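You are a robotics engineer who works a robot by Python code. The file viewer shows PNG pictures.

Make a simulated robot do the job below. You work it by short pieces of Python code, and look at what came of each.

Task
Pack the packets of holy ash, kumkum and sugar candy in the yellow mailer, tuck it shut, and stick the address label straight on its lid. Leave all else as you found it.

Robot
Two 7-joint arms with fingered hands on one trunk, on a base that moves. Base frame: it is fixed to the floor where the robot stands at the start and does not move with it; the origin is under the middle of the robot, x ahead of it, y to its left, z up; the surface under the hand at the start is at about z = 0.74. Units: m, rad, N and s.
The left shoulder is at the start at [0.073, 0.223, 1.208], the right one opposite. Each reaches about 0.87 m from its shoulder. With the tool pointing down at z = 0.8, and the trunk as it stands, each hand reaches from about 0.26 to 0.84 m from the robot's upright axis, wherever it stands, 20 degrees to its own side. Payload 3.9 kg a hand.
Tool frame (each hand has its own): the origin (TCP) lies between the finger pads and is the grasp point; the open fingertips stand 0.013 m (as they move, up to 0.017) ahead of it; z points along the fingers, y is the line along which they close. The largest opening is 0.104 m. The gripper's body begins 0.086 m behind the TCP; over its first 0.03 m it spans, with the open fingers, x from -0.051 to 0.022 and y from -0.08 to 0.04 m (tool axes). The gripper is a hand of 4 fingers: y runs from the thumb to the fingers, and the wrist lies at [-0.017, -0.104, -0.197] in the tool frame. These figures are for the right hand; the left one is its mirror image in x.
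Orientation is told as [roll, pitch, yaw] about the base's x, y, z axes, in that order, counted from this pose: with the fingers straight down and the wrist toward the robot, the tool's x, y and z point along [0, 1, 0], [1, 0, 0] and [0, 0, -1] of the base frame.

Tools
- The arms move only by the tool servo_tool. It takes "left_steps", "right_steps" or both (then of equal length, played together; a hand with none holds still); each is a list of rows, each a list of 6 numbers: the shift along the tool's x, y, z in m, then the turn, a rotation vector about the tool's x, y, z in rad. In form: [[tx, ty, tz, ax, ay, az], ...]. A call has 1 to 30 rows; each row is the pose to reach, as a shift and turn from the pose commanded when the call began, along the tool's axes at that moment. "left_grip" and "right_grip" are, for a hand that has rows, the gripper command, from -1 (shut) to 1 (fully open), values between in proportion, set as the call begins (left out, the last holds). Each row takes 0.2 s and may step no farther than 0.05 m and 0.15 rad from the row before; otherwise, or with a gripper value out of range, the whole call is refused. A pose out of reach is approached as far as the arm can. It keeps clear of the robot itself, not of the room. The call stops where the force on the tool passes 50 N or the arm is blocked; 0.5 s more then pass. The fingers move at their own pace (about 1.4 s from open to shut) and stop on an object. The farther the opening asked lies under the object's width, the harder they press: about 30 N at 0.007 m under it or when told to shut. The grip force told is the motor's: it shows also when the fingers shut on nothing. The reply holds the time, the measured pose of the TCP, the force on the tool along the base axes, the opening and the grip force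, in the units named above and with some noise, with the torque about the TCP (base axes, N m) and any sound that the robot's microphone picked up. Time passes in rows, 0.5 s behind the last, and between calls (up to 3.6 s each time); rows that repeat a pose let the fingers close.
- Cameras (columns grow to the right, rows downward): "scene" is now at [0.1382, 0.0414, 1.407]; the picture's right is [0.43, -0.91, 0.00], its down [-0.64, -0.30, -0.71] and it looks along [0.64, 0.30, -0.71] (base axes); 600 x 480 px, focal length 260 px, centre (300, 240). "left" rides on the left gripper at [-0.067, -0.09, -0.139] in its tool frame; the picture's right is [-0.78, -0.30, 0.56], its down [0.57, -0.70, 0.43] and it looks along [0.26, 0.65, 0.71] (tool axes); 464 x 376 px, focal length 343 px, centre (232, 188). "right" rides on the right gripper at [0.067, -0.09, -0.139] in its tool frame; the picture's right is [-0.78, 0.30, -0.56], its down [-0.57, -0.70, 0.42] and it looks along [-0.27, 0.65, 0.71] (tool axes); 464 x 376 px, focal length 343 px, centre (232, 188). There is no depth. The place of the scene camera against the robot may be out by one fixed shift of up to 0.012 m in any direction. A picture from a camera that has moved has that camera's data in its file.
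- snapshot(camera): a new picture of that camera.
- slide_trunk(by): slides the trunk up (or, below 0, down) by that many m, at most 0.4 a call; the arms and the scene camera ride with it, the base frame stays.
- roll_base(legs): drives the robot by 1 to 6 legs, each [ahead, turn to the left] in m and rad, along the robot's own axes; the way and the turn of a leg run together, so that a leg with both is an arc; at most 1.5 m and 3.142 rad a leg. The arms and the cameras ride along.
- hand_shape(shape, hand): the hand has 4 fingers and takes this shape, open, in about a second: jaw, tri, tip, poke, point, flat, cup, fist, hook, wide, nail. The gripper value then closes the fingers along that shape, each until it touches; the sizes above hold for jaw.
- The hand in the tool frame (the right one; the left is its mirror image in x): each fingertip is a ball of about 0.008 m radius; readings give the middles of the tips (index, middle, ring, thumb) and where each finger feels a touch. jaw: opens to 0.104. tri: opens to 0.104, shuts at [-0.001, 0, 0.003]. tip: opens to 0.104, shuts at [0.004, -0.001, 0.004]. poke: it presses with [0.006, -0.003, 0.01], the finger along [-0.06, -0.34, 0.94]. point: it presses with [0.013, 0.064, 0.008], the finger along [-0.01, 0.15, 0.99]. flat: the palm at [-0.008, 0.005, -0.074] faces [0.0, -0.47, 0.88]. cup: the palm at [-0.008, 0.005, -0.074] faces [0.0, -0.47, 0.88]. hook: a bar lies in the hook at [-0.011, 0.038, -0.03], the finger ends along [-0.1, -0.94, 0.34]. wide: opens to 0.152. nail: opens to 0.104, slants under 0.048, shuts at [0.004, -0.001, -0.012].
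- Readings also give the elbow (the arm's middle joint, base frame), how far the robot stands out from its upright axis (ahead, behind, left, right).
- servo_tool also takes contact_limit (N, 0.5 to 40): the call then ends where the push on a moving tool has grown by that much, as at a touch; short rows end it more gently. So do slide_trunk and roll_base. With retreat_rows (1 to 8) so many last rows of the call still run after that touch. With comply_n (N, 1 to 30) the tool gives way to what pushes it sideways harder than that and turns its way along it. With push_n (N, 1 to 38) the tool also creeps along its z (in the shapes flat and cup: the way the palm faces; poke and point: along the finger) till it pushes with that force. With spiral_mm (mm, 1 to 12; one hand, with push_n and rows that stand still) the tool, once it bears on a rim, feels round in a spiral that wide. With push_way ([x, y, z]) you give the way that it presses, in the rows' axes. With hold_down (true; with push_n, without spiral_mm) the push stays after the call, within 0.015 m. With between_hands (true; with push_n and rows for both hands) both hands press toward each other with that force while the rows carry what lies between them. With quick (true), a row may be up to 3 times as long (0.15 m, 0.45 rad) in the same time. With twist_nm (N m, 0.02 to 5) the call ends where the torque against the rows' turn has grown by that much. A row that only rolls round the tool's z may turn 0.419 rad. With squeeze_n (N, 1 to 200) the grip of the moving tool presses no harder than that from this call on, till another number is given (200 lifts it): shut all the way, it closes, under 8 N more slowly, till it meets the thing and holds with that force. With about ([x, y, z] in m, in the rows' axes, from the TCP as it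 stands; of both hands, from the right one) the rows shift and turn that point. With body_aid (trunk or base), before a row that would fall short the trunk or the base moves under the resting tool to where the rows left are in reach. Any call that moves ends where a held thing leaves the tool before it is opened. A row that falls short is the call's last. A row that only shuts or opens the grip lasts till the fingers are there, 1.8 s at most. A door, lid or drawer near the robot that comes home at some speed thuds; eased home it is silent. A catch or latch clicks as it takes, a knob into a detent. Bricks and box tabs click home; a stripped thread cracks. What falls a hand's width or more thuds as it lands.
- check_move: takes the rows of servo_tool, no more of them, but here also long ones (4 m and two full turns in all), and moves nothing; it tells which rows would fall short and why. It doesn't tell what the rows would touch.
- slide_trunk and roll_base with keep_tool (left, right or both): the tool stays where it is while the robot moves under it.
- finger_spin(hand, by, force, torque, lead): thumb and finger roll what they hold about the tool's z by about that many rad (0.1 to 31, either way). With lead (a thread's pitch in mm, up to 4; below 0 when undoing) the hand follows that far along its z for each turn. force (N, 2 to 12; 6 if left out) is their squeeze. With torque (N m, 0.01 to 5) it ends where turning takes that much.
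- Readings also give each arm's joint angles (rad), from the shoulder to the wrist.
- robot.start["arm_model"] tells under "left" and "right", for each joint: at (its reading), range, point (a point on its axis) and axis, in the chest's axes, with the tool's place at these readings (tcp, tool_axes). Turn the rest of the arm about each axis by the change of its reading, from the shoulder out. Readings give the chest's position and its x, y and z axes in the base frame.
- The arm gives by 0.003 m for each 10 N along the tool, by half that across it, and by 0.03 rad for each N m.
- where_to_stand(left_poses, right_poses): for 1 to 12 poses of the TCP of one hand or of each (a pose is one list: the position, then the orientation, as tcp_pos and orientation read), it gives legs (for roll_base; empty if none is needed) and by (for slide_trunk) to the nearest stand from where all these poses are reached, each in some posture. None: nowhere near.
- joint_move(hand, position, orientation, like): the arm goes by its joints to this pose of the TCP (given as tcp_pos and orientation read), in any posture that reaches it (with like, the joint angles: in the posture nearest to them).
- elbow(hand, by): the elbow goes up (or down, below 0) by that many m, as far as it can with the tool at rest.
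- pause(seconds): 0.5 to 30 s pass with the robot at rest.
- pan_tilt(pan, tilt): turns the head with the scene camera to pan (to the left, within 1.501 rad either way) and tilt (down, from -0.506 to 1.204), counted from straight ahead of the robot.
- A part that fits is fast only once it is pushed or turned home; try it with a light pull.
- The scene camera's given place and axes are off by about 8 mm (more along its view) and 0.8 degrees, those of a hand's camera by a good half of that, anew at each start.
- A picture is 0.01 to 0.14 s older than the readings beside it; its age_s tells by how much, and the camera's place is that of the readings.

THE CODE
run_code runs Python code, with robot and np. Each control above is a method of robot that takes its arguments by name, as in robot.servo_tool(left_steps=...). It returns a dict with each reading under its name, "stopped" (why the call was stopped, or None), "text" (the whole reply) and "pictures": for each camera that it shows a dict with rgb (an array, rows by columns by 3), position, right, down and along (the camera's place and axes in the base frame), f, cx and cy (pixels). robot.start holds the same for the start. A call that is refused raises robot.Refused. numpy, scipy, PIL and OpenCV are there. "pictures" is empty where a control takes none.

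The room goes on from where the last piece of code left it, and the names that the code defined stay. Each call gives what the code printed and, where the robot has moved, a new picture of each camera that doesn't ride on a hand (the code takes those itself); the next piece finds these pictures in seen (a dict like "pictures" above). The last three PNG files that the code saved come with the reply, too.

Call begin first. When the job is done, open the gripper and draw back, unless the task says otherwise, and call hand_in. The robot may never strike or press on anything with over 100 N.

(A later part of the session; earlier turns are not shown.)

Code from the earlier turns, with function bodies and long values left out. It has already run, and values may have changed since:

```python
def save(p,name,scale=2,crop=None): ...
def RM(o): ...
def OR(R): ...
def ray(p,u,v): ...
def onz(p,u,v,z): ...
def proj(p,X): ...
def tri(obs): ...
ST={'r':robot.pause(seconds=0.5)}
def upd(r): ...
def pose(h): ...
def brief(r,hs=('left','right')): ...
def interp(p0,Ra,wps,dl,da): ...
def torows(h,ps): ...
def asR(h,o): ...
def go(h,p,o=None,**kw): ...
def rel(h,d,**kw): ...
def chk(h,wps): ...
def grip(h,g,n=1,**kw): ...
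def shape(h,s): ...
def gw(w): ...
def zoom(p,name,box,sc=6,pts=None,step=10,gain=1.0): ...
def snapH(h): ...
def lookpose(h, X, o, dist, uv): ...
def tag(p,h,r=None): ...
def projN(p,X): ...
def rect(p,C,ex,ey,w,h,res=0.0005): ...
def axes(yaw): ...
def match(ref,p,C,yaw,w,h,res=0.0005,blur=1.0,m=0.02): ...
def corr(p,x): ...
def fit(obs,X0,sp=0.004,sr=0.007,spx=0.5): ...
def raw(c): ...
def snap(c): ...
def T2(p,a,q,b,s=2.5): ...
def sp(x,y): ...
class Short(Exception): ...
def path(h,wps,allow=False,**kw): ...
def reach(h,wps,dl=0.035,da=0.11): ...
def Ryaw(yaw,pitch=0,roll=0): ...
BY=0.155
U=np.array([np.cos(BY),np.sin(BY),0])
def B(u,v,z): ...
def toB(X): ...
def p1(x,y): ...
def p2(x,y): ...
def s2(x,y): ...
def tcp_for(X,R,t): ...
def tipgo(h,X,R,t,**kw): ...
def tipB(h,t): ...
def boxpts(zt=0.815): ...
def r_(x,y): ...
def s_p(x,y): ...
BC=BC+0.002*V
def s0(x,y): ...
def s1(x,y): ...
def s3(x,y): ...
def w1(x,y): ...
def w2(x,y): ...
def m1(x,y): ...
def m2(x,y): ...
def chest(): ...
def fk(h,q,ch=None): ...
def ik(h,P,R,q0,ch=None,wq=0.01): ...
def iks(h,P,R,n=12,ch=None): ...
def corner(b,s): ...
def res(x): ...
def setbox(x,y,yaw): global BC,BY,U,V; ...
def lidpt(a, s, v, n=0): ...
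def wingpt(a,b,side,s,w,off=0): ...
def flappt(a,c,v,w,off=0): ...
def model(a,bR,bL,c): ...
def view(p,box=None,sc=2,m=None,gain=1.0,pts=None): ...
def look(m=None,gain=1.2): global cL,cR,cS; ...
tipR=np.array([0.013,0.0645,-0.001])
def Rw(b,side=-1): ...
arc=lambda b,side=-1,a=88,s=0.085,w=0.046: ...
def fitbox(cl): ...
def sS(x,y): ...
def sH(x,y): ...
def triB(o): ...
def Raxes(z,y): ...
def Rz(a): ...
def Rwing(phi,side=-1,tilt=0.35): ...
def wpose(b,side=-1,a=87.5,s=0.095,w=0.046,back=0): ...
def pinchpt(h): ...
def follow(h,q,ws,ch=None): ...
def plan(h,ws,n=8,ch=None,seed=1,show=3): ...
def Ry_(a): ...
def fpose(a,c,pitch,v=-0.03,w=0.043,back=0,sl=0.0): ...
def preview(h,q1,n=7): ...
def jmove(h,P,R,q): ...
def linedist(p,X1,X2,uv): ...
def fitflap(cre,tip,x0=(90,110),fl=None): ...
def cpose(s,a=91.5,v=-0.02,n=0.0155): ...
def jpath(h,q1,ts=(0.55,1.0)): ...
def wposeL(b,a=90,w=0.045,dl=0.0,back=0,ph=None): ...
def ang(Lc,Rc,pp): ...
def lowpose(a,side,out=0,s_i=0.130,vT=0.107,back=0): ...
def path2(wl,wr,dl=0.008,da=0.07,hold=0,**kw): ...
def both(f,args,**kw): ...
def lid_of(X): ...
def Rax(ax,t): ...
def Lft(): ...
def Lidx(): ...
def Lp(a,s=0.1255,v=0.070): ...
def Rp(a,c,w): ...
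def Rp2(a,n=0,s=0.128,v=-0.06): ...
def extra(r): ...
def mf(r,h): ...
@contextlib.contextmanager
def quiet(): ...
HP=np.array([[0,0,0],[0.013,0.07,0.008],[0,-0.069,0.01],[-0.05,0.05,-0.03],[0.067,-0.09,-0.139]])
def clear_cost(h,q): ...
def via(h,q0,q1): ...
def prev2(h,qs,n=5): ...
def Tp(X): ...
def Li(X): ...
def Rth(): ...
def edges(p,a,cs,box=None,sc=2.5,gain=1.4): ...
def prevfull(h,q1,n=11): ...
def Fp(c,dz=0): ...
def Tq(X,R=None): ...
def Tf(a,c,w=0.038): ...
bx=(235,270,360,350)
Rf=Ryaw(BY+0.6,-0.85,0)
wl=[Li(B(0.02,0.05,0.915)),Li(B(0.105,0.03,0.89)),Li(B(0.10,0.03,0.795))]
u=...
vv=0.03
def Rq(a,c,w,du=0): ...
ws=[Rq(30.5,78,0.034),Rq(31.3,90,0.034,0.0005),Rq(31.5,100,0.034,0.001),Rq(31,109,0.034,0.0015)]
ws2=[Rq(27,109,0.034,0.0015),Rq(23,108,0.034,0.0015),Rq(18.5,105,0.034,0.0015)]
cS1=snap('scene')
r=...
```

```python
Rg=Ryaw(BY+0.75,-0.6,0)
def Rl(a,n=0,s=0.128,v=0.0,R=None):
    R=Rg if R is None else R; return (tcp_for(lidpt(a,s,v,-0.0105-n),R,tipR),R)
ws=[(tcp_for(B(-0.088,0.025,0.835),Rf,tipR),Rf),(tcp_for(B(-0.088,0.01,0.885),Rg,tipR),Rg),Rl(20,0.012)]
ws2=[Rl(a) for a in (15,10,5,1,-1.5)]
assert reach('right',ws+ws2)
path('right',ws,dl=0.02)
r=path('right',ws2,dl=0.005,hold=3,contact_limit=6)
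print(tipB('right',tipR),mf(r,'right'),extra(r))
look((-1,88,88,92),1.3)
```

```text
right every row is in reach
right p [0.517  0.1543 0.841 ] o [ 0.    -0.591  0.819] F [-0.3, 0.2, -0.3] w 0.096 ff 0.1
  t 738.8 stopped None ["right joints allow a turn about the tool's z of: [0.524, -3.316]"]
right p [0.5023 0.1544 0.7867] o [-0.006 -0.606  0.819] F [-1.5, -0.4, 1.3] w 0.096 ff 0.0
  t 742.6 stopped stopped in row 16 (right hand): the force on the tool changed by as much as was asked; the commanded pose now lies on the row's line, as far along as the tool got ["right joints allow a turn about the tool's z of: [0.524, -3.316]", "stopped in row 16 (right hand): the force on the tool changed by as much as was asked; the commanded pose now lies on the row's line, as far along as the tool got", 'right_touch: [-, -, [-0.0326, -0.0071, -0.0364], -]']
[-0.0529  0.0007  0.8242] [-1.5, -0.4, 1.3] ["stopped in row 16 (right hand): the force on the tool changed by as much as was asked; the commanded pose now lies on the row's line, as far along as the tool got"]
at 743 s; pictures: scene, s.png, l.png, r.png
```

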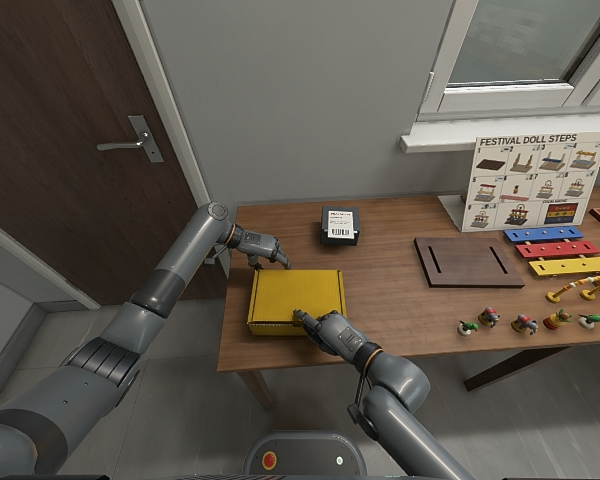

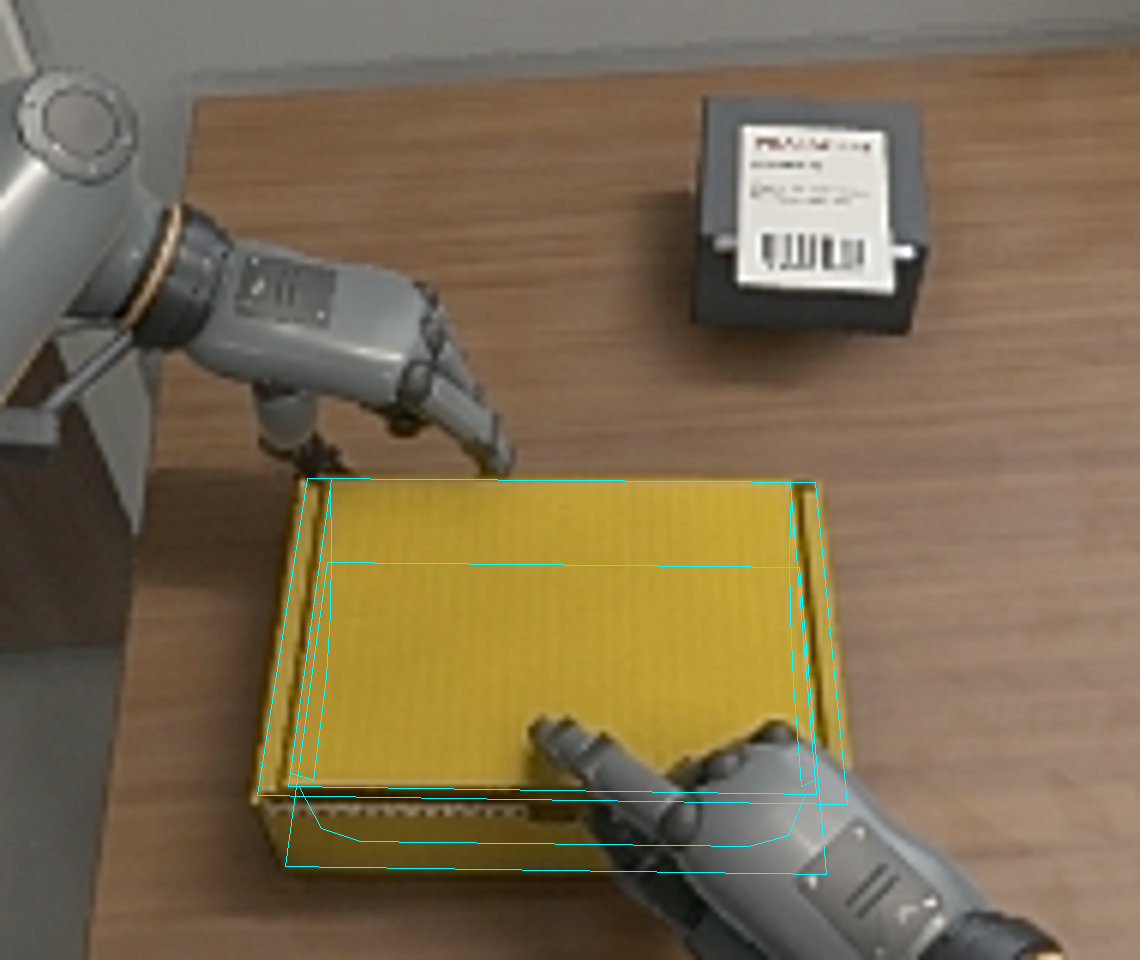

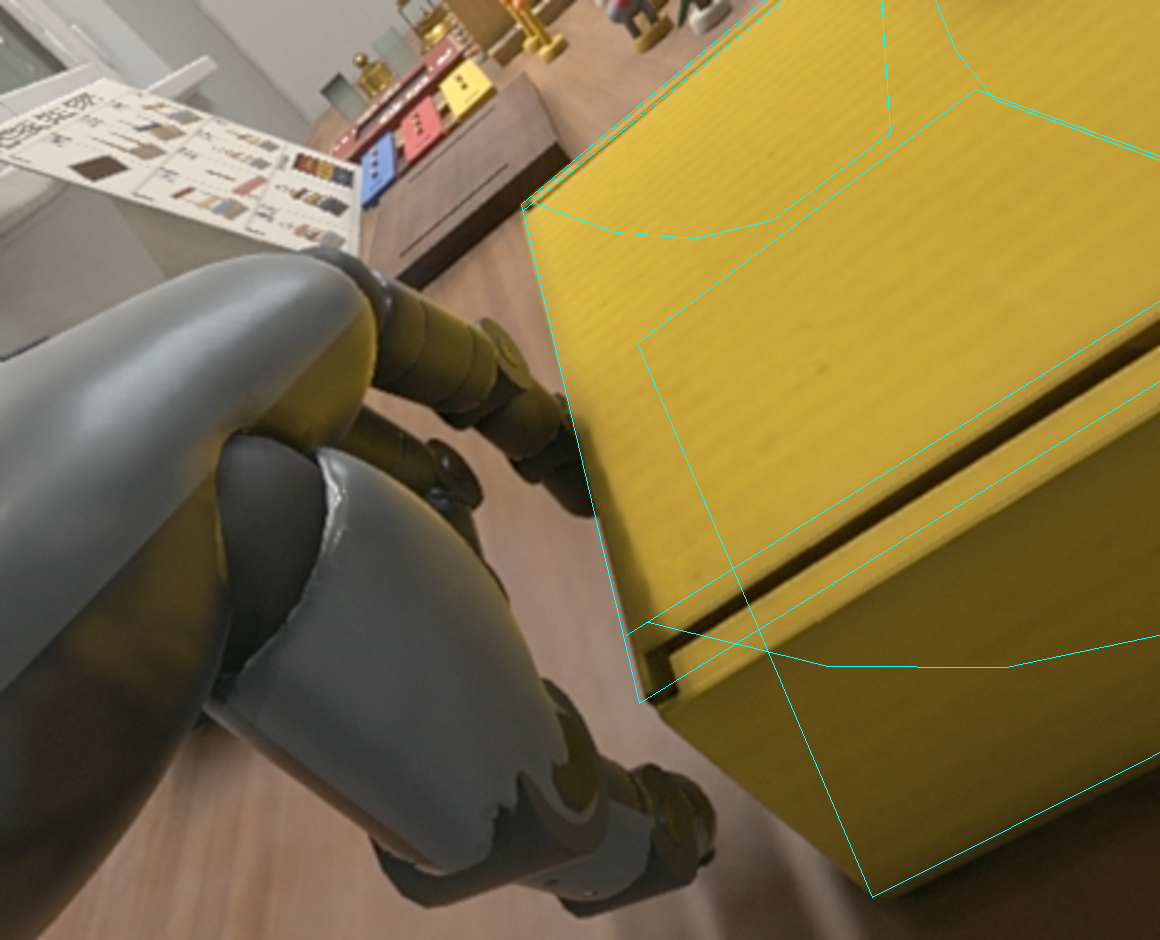

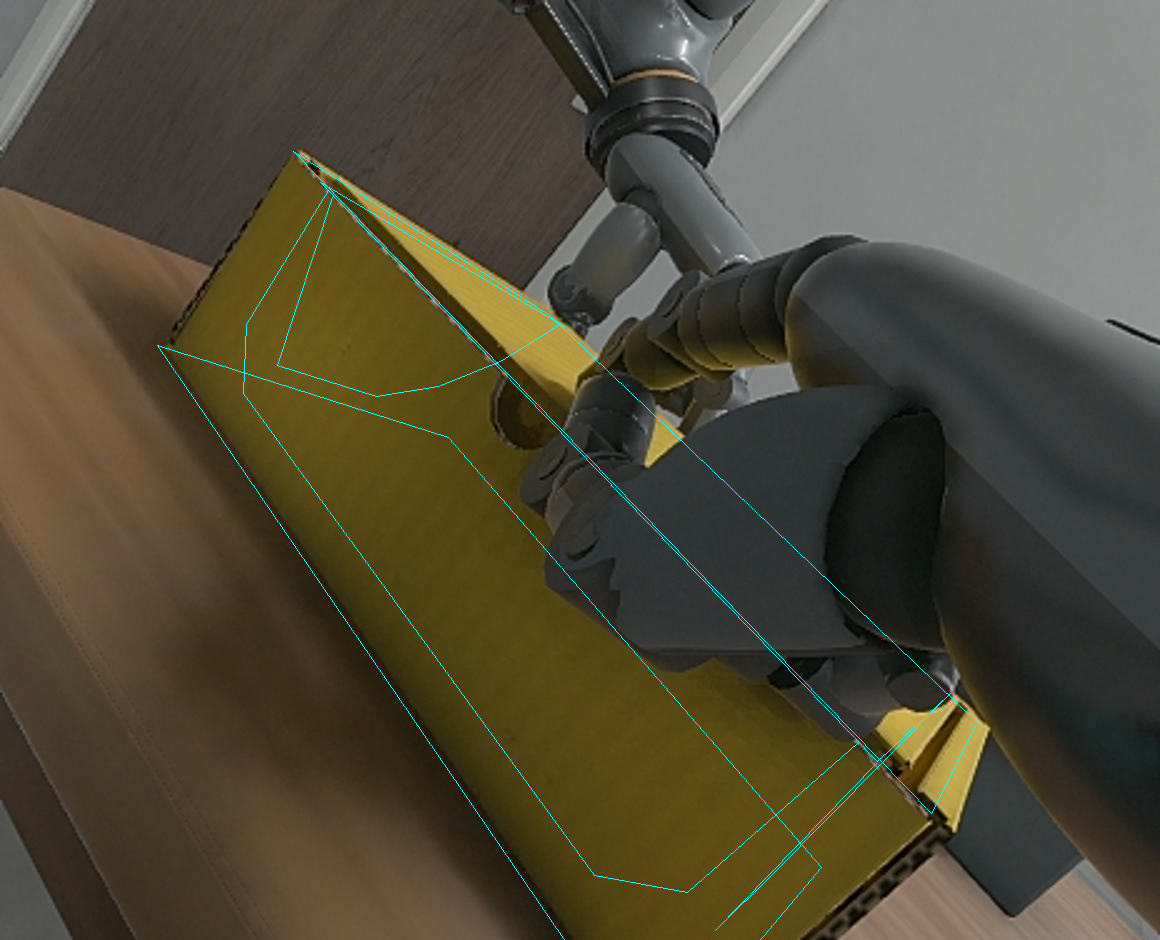

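```python
with quiet(): rel('right',np.array([0,0,0.035]),dl=0.008)
Rf2=Ryaw(BY+1.2,-0.25,0)
ws=[Rp2(0,0.03,0.132,-0.03)]
print(reach('right',ws+[Rp2(-4,0,0.132,-0.03)]))
upd(robot.pause(seconds=3))
look((0,88,88,92),1.3)
```

```text
right every row is in reach
True
at 747 s; pictures: scene, s.png, l.png, r.png
```

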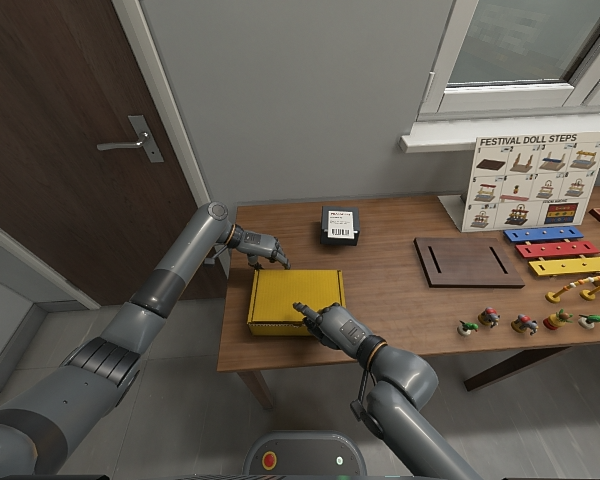

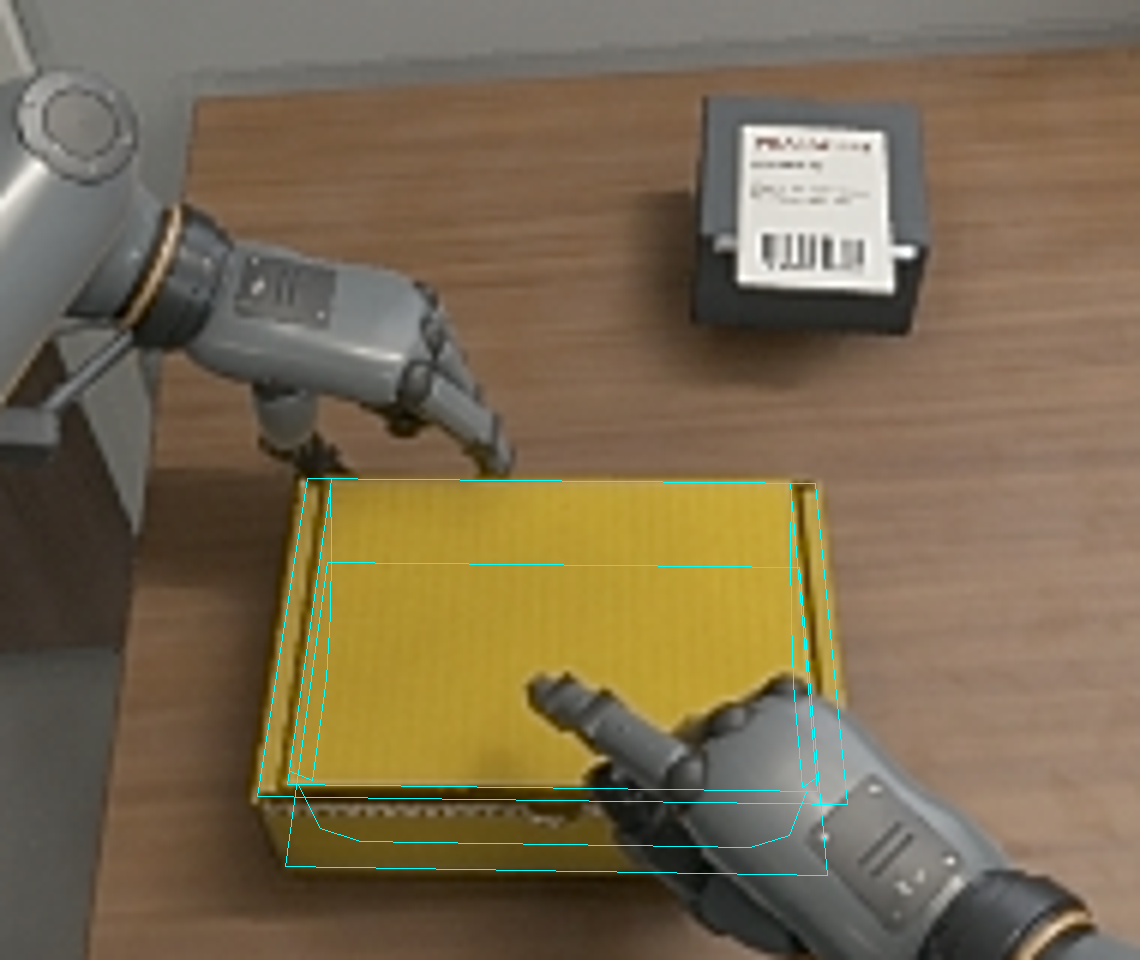

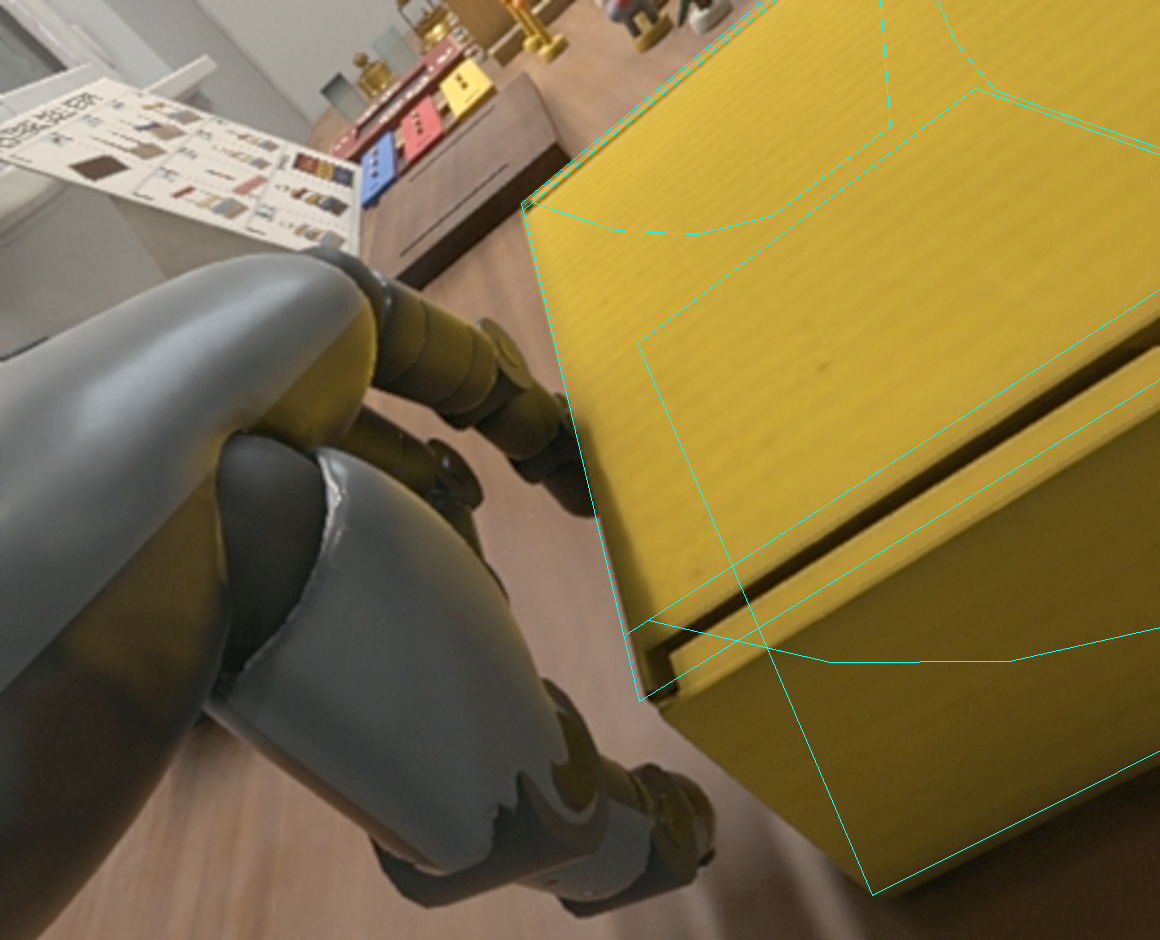

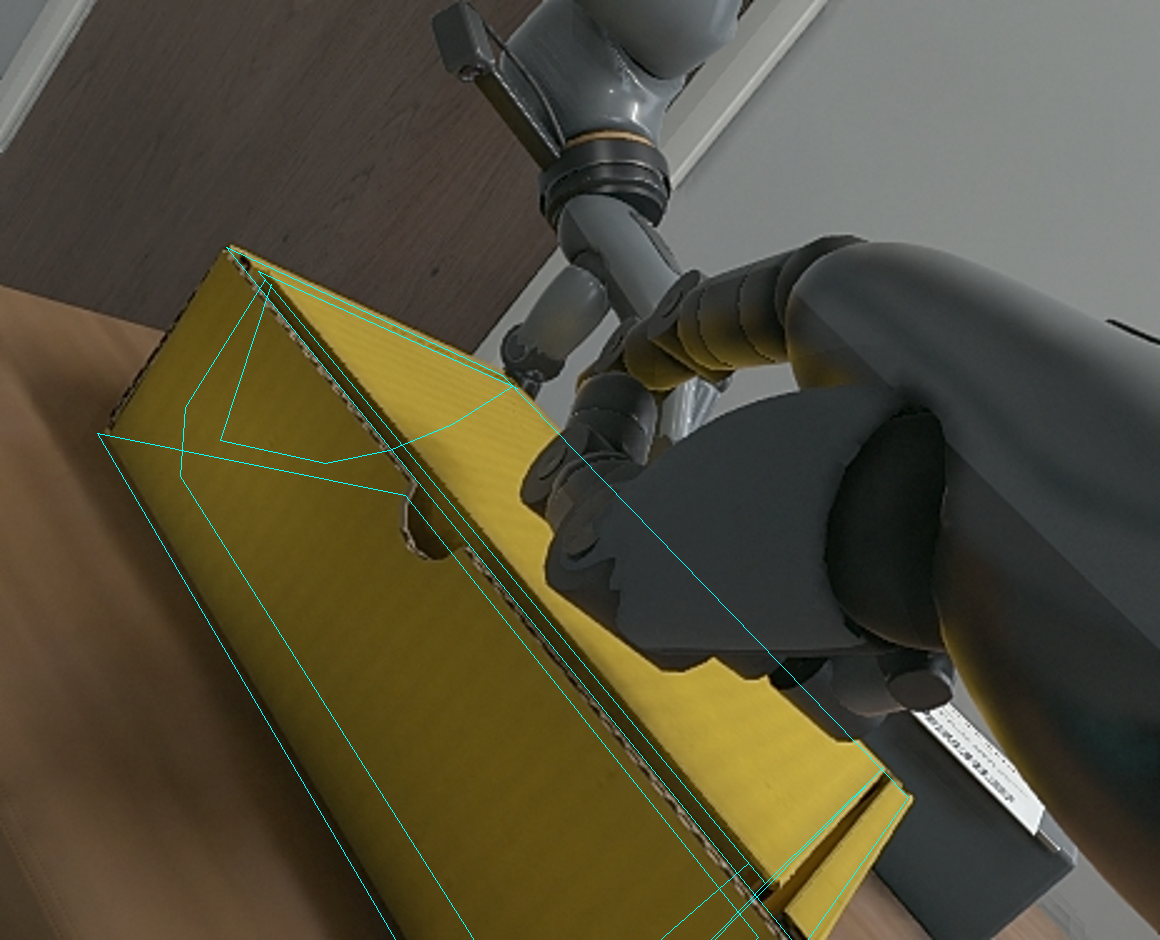

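```python
path('right',ws,dl=0.02)
with quiet(): path('right',[Rp2(1,0,0.132,-0.03)],dl=0.005,contact_limit=4)
for a in np.arange(0,-5.1,-0.7):
    with quiet(): r=path('right',[Rp2(a,0,0.132,-0.03)],dl=0.002,hold=3,contact_limit=6)
    F=mf(r,'right');print(round(a,1),tipB('right',tipR),F,r.get('right_touch'),extra(r))
    if r['stopped'] or F[2]>4: break
path('right',[Rp2(0,0.012,0.132,-0.03),Rp2(0,0.04,0.132,-0.03)],dl=0.005)
cA=snap('right')
upd(robot.pause(seconds=20))
look(None,1.3)
view(cA,None,2.5,None,1.3).save('l.png')
```

```text
right p [0.5206 0.107  0.8379] o [ 0.003 -0.248  1.266] F [0.6, -0.1, 0.2] w 0.096 ff 0.0
  t 748.6 stopped None ["right joints allow a turn about the tool's z of: [1.92, -4.538]"]
0.0 [-0.0569 -0.03    0.8226] [-0.14, -0.07, 0.08] None []
-0.7 [-0.0575 -0.03    0.8251] [-0.17, -0.15, -0.07] None []
-1.4 [-0.058  -0.0293  0.8213] [-0.11, -0.64, 0.48] [[0.0127, 0.0611, 0.0069], None, None, None] []
-2.1 [-0.0584 -0.0298  0.8185] [-0.13, -0.35, 0.96] [[0.013, 0.0613, 0.0074], None, None, None] []
-2.8 [-0.057  -0.0297  0.8192] [0.11, 0.33, 0.67] [[0.0126, 0.0611, 0.0054], None, None, None] []
-3.5 [-0.0582 -0.03    0.8178] [0.69, -0.18, 1.89] [[0.0135, 0.0621, 0.0054], None, None, None] []
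-4.2 [-0.0581 -0.0314  0.817 ] [-0.22, -0.92, 5.78] [[0.0123, 0.0616, 0.0046], None, None, None] []
right p [0.52   0.1067 0.8444] o [ 0.001 -0.241  1.271] F [0.3, 1.5, 0.9] w 0.0 ff 0.1
  t 760.8 stopped None ["right joints allow a turn about the tool's z of: [2.094, -4.538]"]
at 781 s; pictures: scene, s.png, r.png, l.png
```

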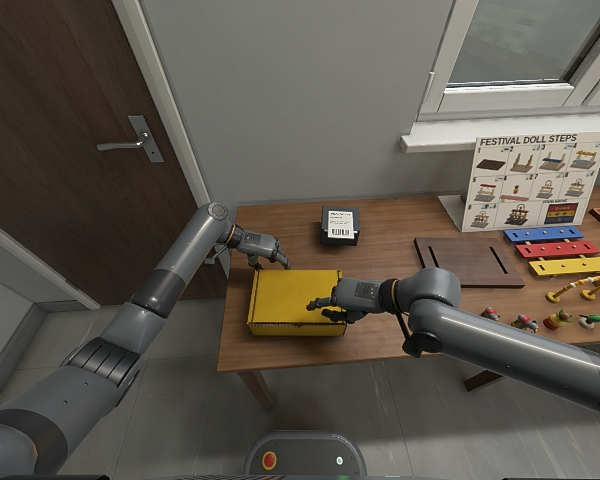

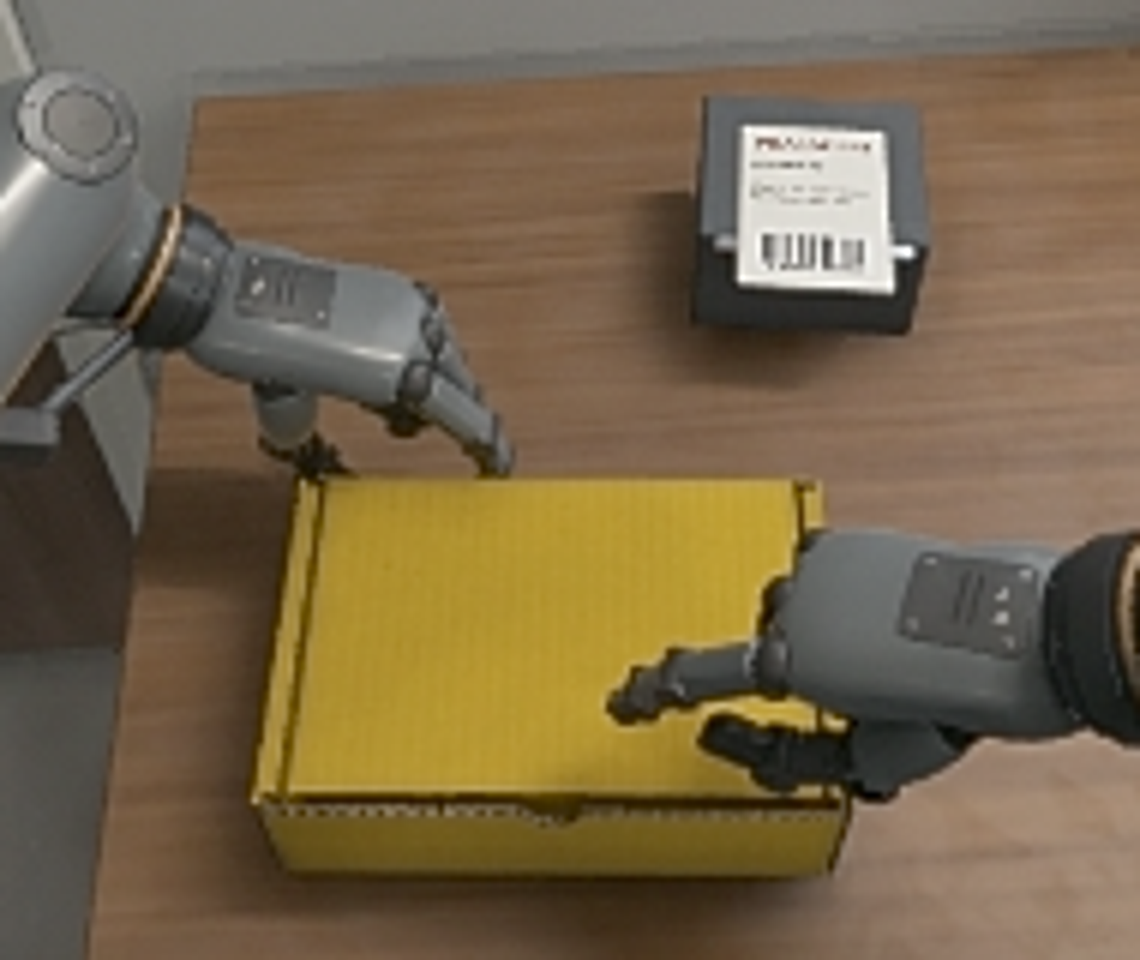

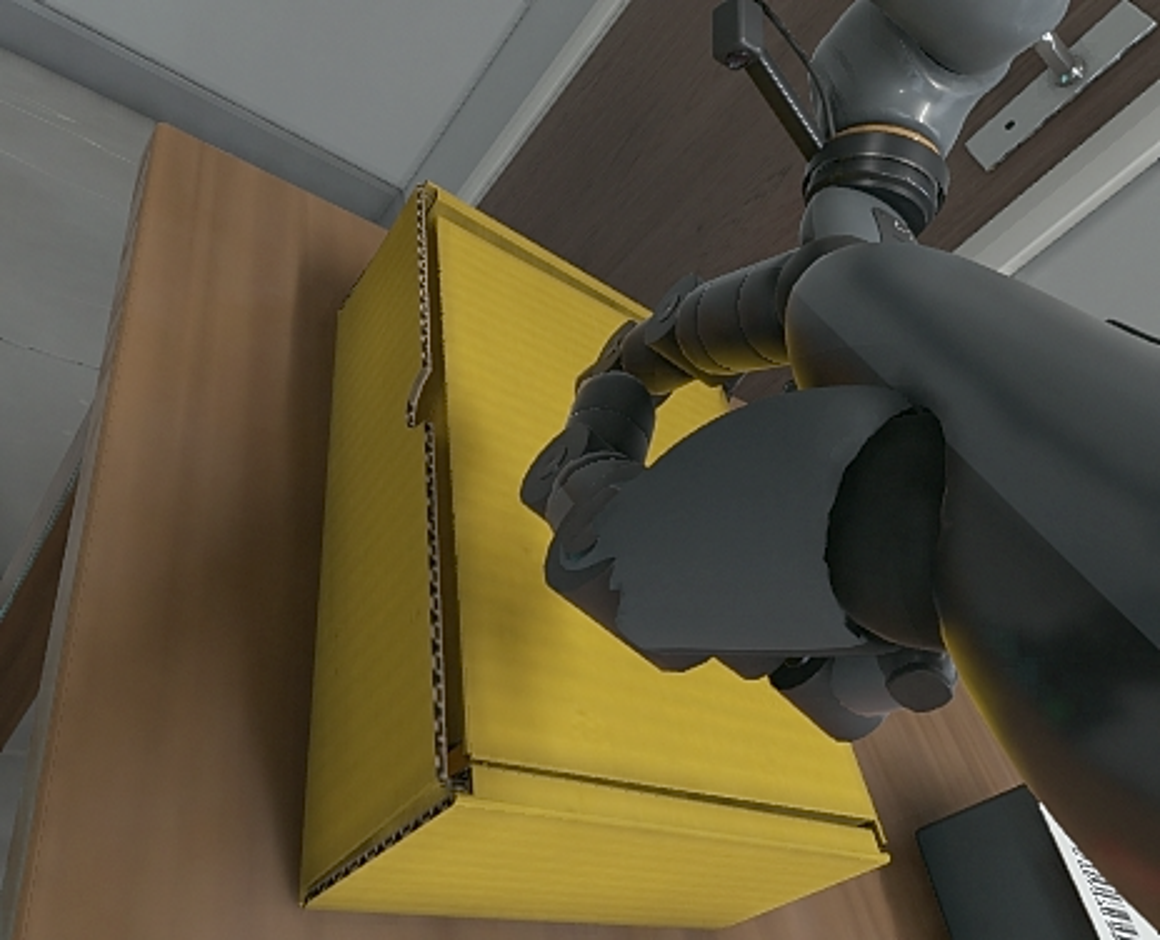

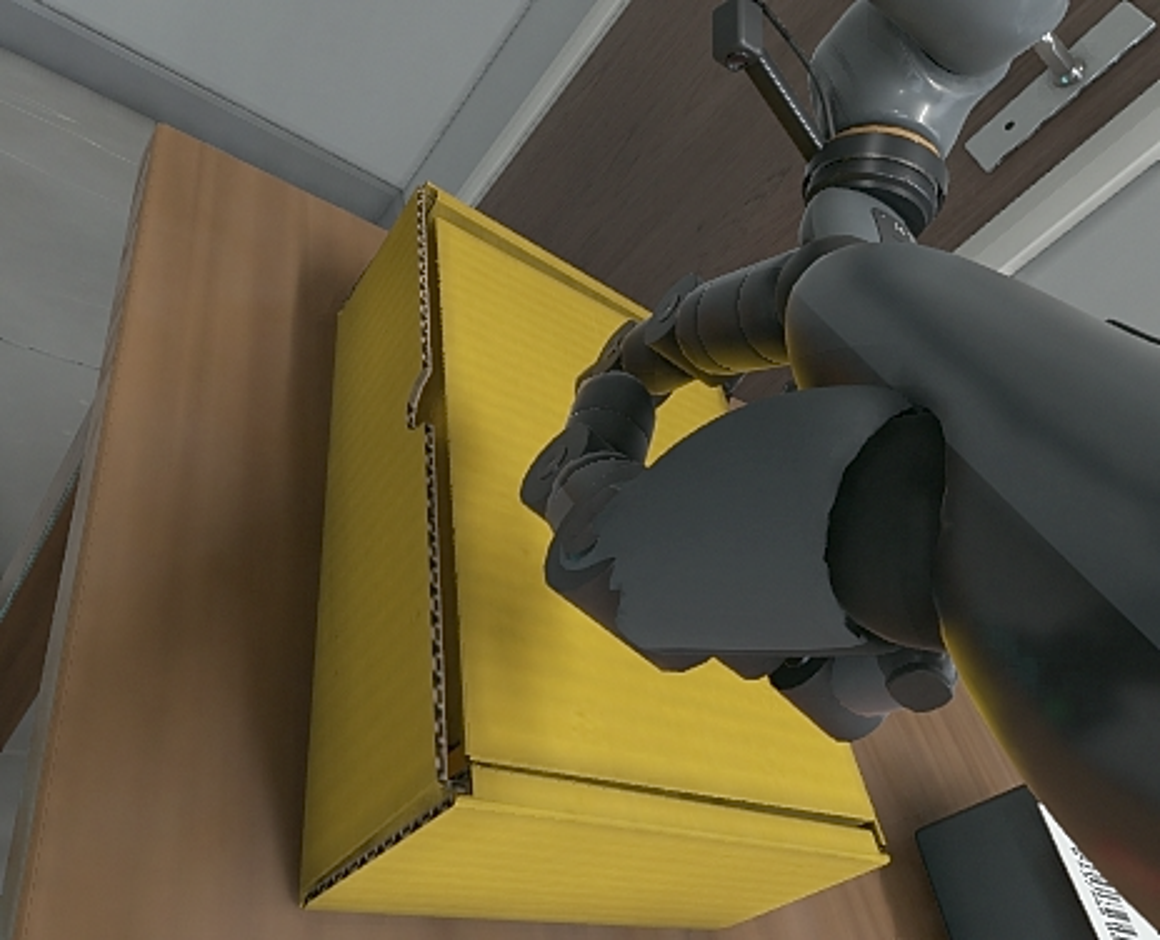

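```python
wl=[Li(B(0.10,0.03,0.80)),Li(B(0.11,0.06,0.90))]
path('left',wl[:1],dl=0.008,allow=True);path('left',wl[1:],dl=0.02)
def campose(h,C,T,up=np.array([0,0,1.]),roll=0):
    m=1 if h=='right' else -1
    cp=np.array([0.067*m,-0.09,-0.139]);al=np.array([-0.265*m,0.65,0.71]);al/=np.linalg.norm(al)
    ty=np.array([0,1.,0]);ty-=al*(ty@al);ty/=np.linalg.norm(ty)
    d=np.array(T)-np.array(C);d/=np.linalg.norm(d);uu=up-d*(up@d);uu/=np.linalg.norm(uu);uu=Rax(d,roll)@uu
    Rw=np.c_[d,uu,np.cross(d,uu)]@np.c_[al,ty,np.cross(al,ty)].T
    return np.array(C)-Rw@cp,Rw
LT=np.array([0.83,0.095,0.81])
# left: side view
for C in ([0.72,0.36,0.93],[0.70,0.34,0.97]):
    P_,R_=campose('left',C,LT+[0,0.02,0.07]);print(np.round(P_,3),np.round(OR(R_),2),reach('left',[(P_,R_)]))
for C in ([0.66,-0.10,1.0],[0.64,-0.06,1.02]):
    P_,R_=campose('right',C,LT+[0,-0.03,0.06]);print(np.round(P_,3),np.round(OR(R_),2),reach('right',[(P_,R_)]))
print(ST['r']['left_joint angles'],ST['r']['right_joint angles'])
```

```text
left p [0.6859 0.2796 0.7928] o [-0.024 -0.287 -1.489] F [-0.8, 0.7, -0.6] w 0.0607 ff 0.1
  t 781.5 stopped None ["left joints allow a turn about the tool's z of: [1.222, -1.92]"]
left p [0.6936 0.3079 0.8907] o [-0.016 -0.285 -1.499] F [1.2, -0.2, -0.1] w 0.0607 ff 0.0
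  t 783.2 stopped None ["left joints allow a turn about the tool's z of: [2.094, -2.793]"]
left left hand would fall short: row 3 (row 3: the arm is stretched; short by 0.028 m and 0.105 rad; the last pose is in reach with the trunk moved by -0.1 m; with body_aid the robot looks for a place from which the rows are in reach)
[0.801 0.214 0.867] [-0.36 -0.68 -1.15] False
left every row is in reach
[0.79  0.213 0.883] [-0.36 -0.53 -1.05] True
right every row is in reach
[ 0.769 -0.014  0.888] [ 0.36 -0.36  0.77] True
right every row is in reach
[ 0.755 -0.001  0.897] [ 0.36 -0.28  0.58] True
[0.569, 0.468, -0.227, 1.48, 1.464, -1.531, -1.089] [0.188, 1.189, -0.845, 2.372, 0.974, -0.557, -0.162]
at 783 s; pictures: scene
```

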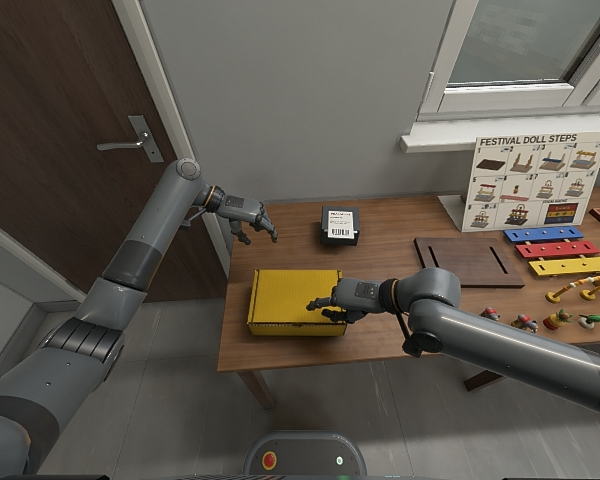

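```python
def campose(h,C,T,px=None,up=np.array([0,0,1.]),roll=0):
    m=1 if h=='right' else -1
    cp=np.array([0.067*m,-0.09,-0.139])
    al=np.array([-0.265*m,0.65,0.71]);rt=np.array([-0.78,0.30*m,-0.56*m]);dn=np.array([-0.57*m,-0.70,0.425])
    px=px or (232-110*m,200)
    al=al+rt*(px[0]-232)/343+dn*(px[1]-188)/343;al/=np.linalg.norm(al)
    ty=np.array([0,1.,0]);ty-=al*(ty@al);ty/=np.linalg.norm(ty)
    d=np.array(T)-np.array(C);d/=np.linalg.norm(d);uu=up-d*(up@d);uu/=np.linalg.norm(uu);uu=Rax(d,roll)@uu
    Rw=np.c_[d,uu,np.cross(d,uu)]@np.c_[al,ty,np.cross(al,ty)].T
    return np.array(C)-Rw@cp,Rw
PL=campose('left',[0.70,0.33,0.95],LT);PR=campose('right',[0.67,-0.07,1.0],LT)
for h,P_ in (('left',PL),('right',PR)):
    m=np.array([1 if h=='right' else -1,1,1])
    print(np.round(P_[0],3),np.round(OR(P_[1]),2),reach(h,[P_]),[np.round(P_[0]+P_[1]@(x*m),3) for x in HP[1:4]])
```

```text
left every row is in reach
[0.827 0.227 0.878] [-0.04 -0.56 -1.07] True [array([0.846, 0.165, 0.909]), array([0.801, 0.274, 0.833]), array([0.885, 0.228, 0.928])]
right every row is in reach
[ 0.807 -0.017  0.898] [ 0.04 -0.35  0.8 ] True [array([0.845, 0.041, 0.915]), array([ 0.764, -0.061,  0.865]), array([ 0.87 , -0.026,  0.942])]
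at 783 s; pictures: scene
```

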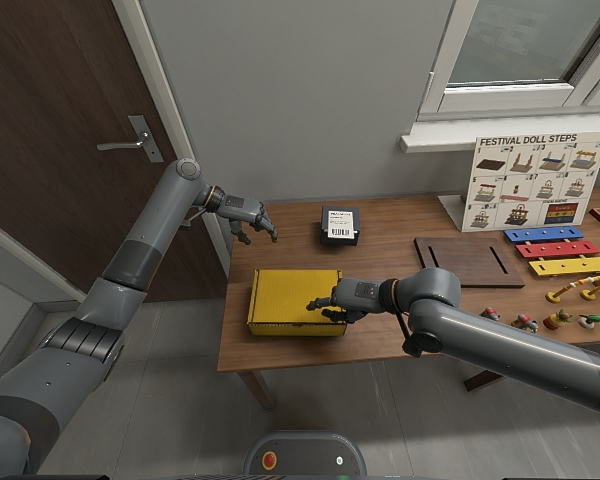

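```python
pr,Rr=pose('right')
ws=[(pr+np.array([0.03,-0.03,0.05]),Rr),PR]
assert reach('right',ws);path('right',ws,dl=0.025,hold=1)
path('left',[PL],dl=0.025,hold=2)
cS,cL,cR=snap('scene'),snap('left'),snap('right')
L1,R1,S2=cL,cR,cS
view(cL,(220,80,464,320),5,None,1.2).save('l.png');view(cR,(0,80,244,320),5,None,1.2).save('r.png');view(cS,(305,195,375,255),16).save('s.png')
```

```text
right every row is in reach
right p [ 0.8063 -0.0161  0.8973] o [ 0.04  -0.347  0.8  ] F [1.0, 0.0, -0.2] w 0.0 ff 0.0
  t 786.7 stopped None ["right joints allow a turn about the tool's z of: [0.0, -1.571]"]
left p [0.8275 0.2276 0.8819] o [-0.034 -0.564 -1.072] F [0.2, 0.2, 0.0] w 0.0607 ff 0.1
  t 788.6 stopped None ["left joints allow a turn about the tool's z of: [0.349, -1.396]"]
at 789 s; pictures: scene, l.png, r.png, s.png
```

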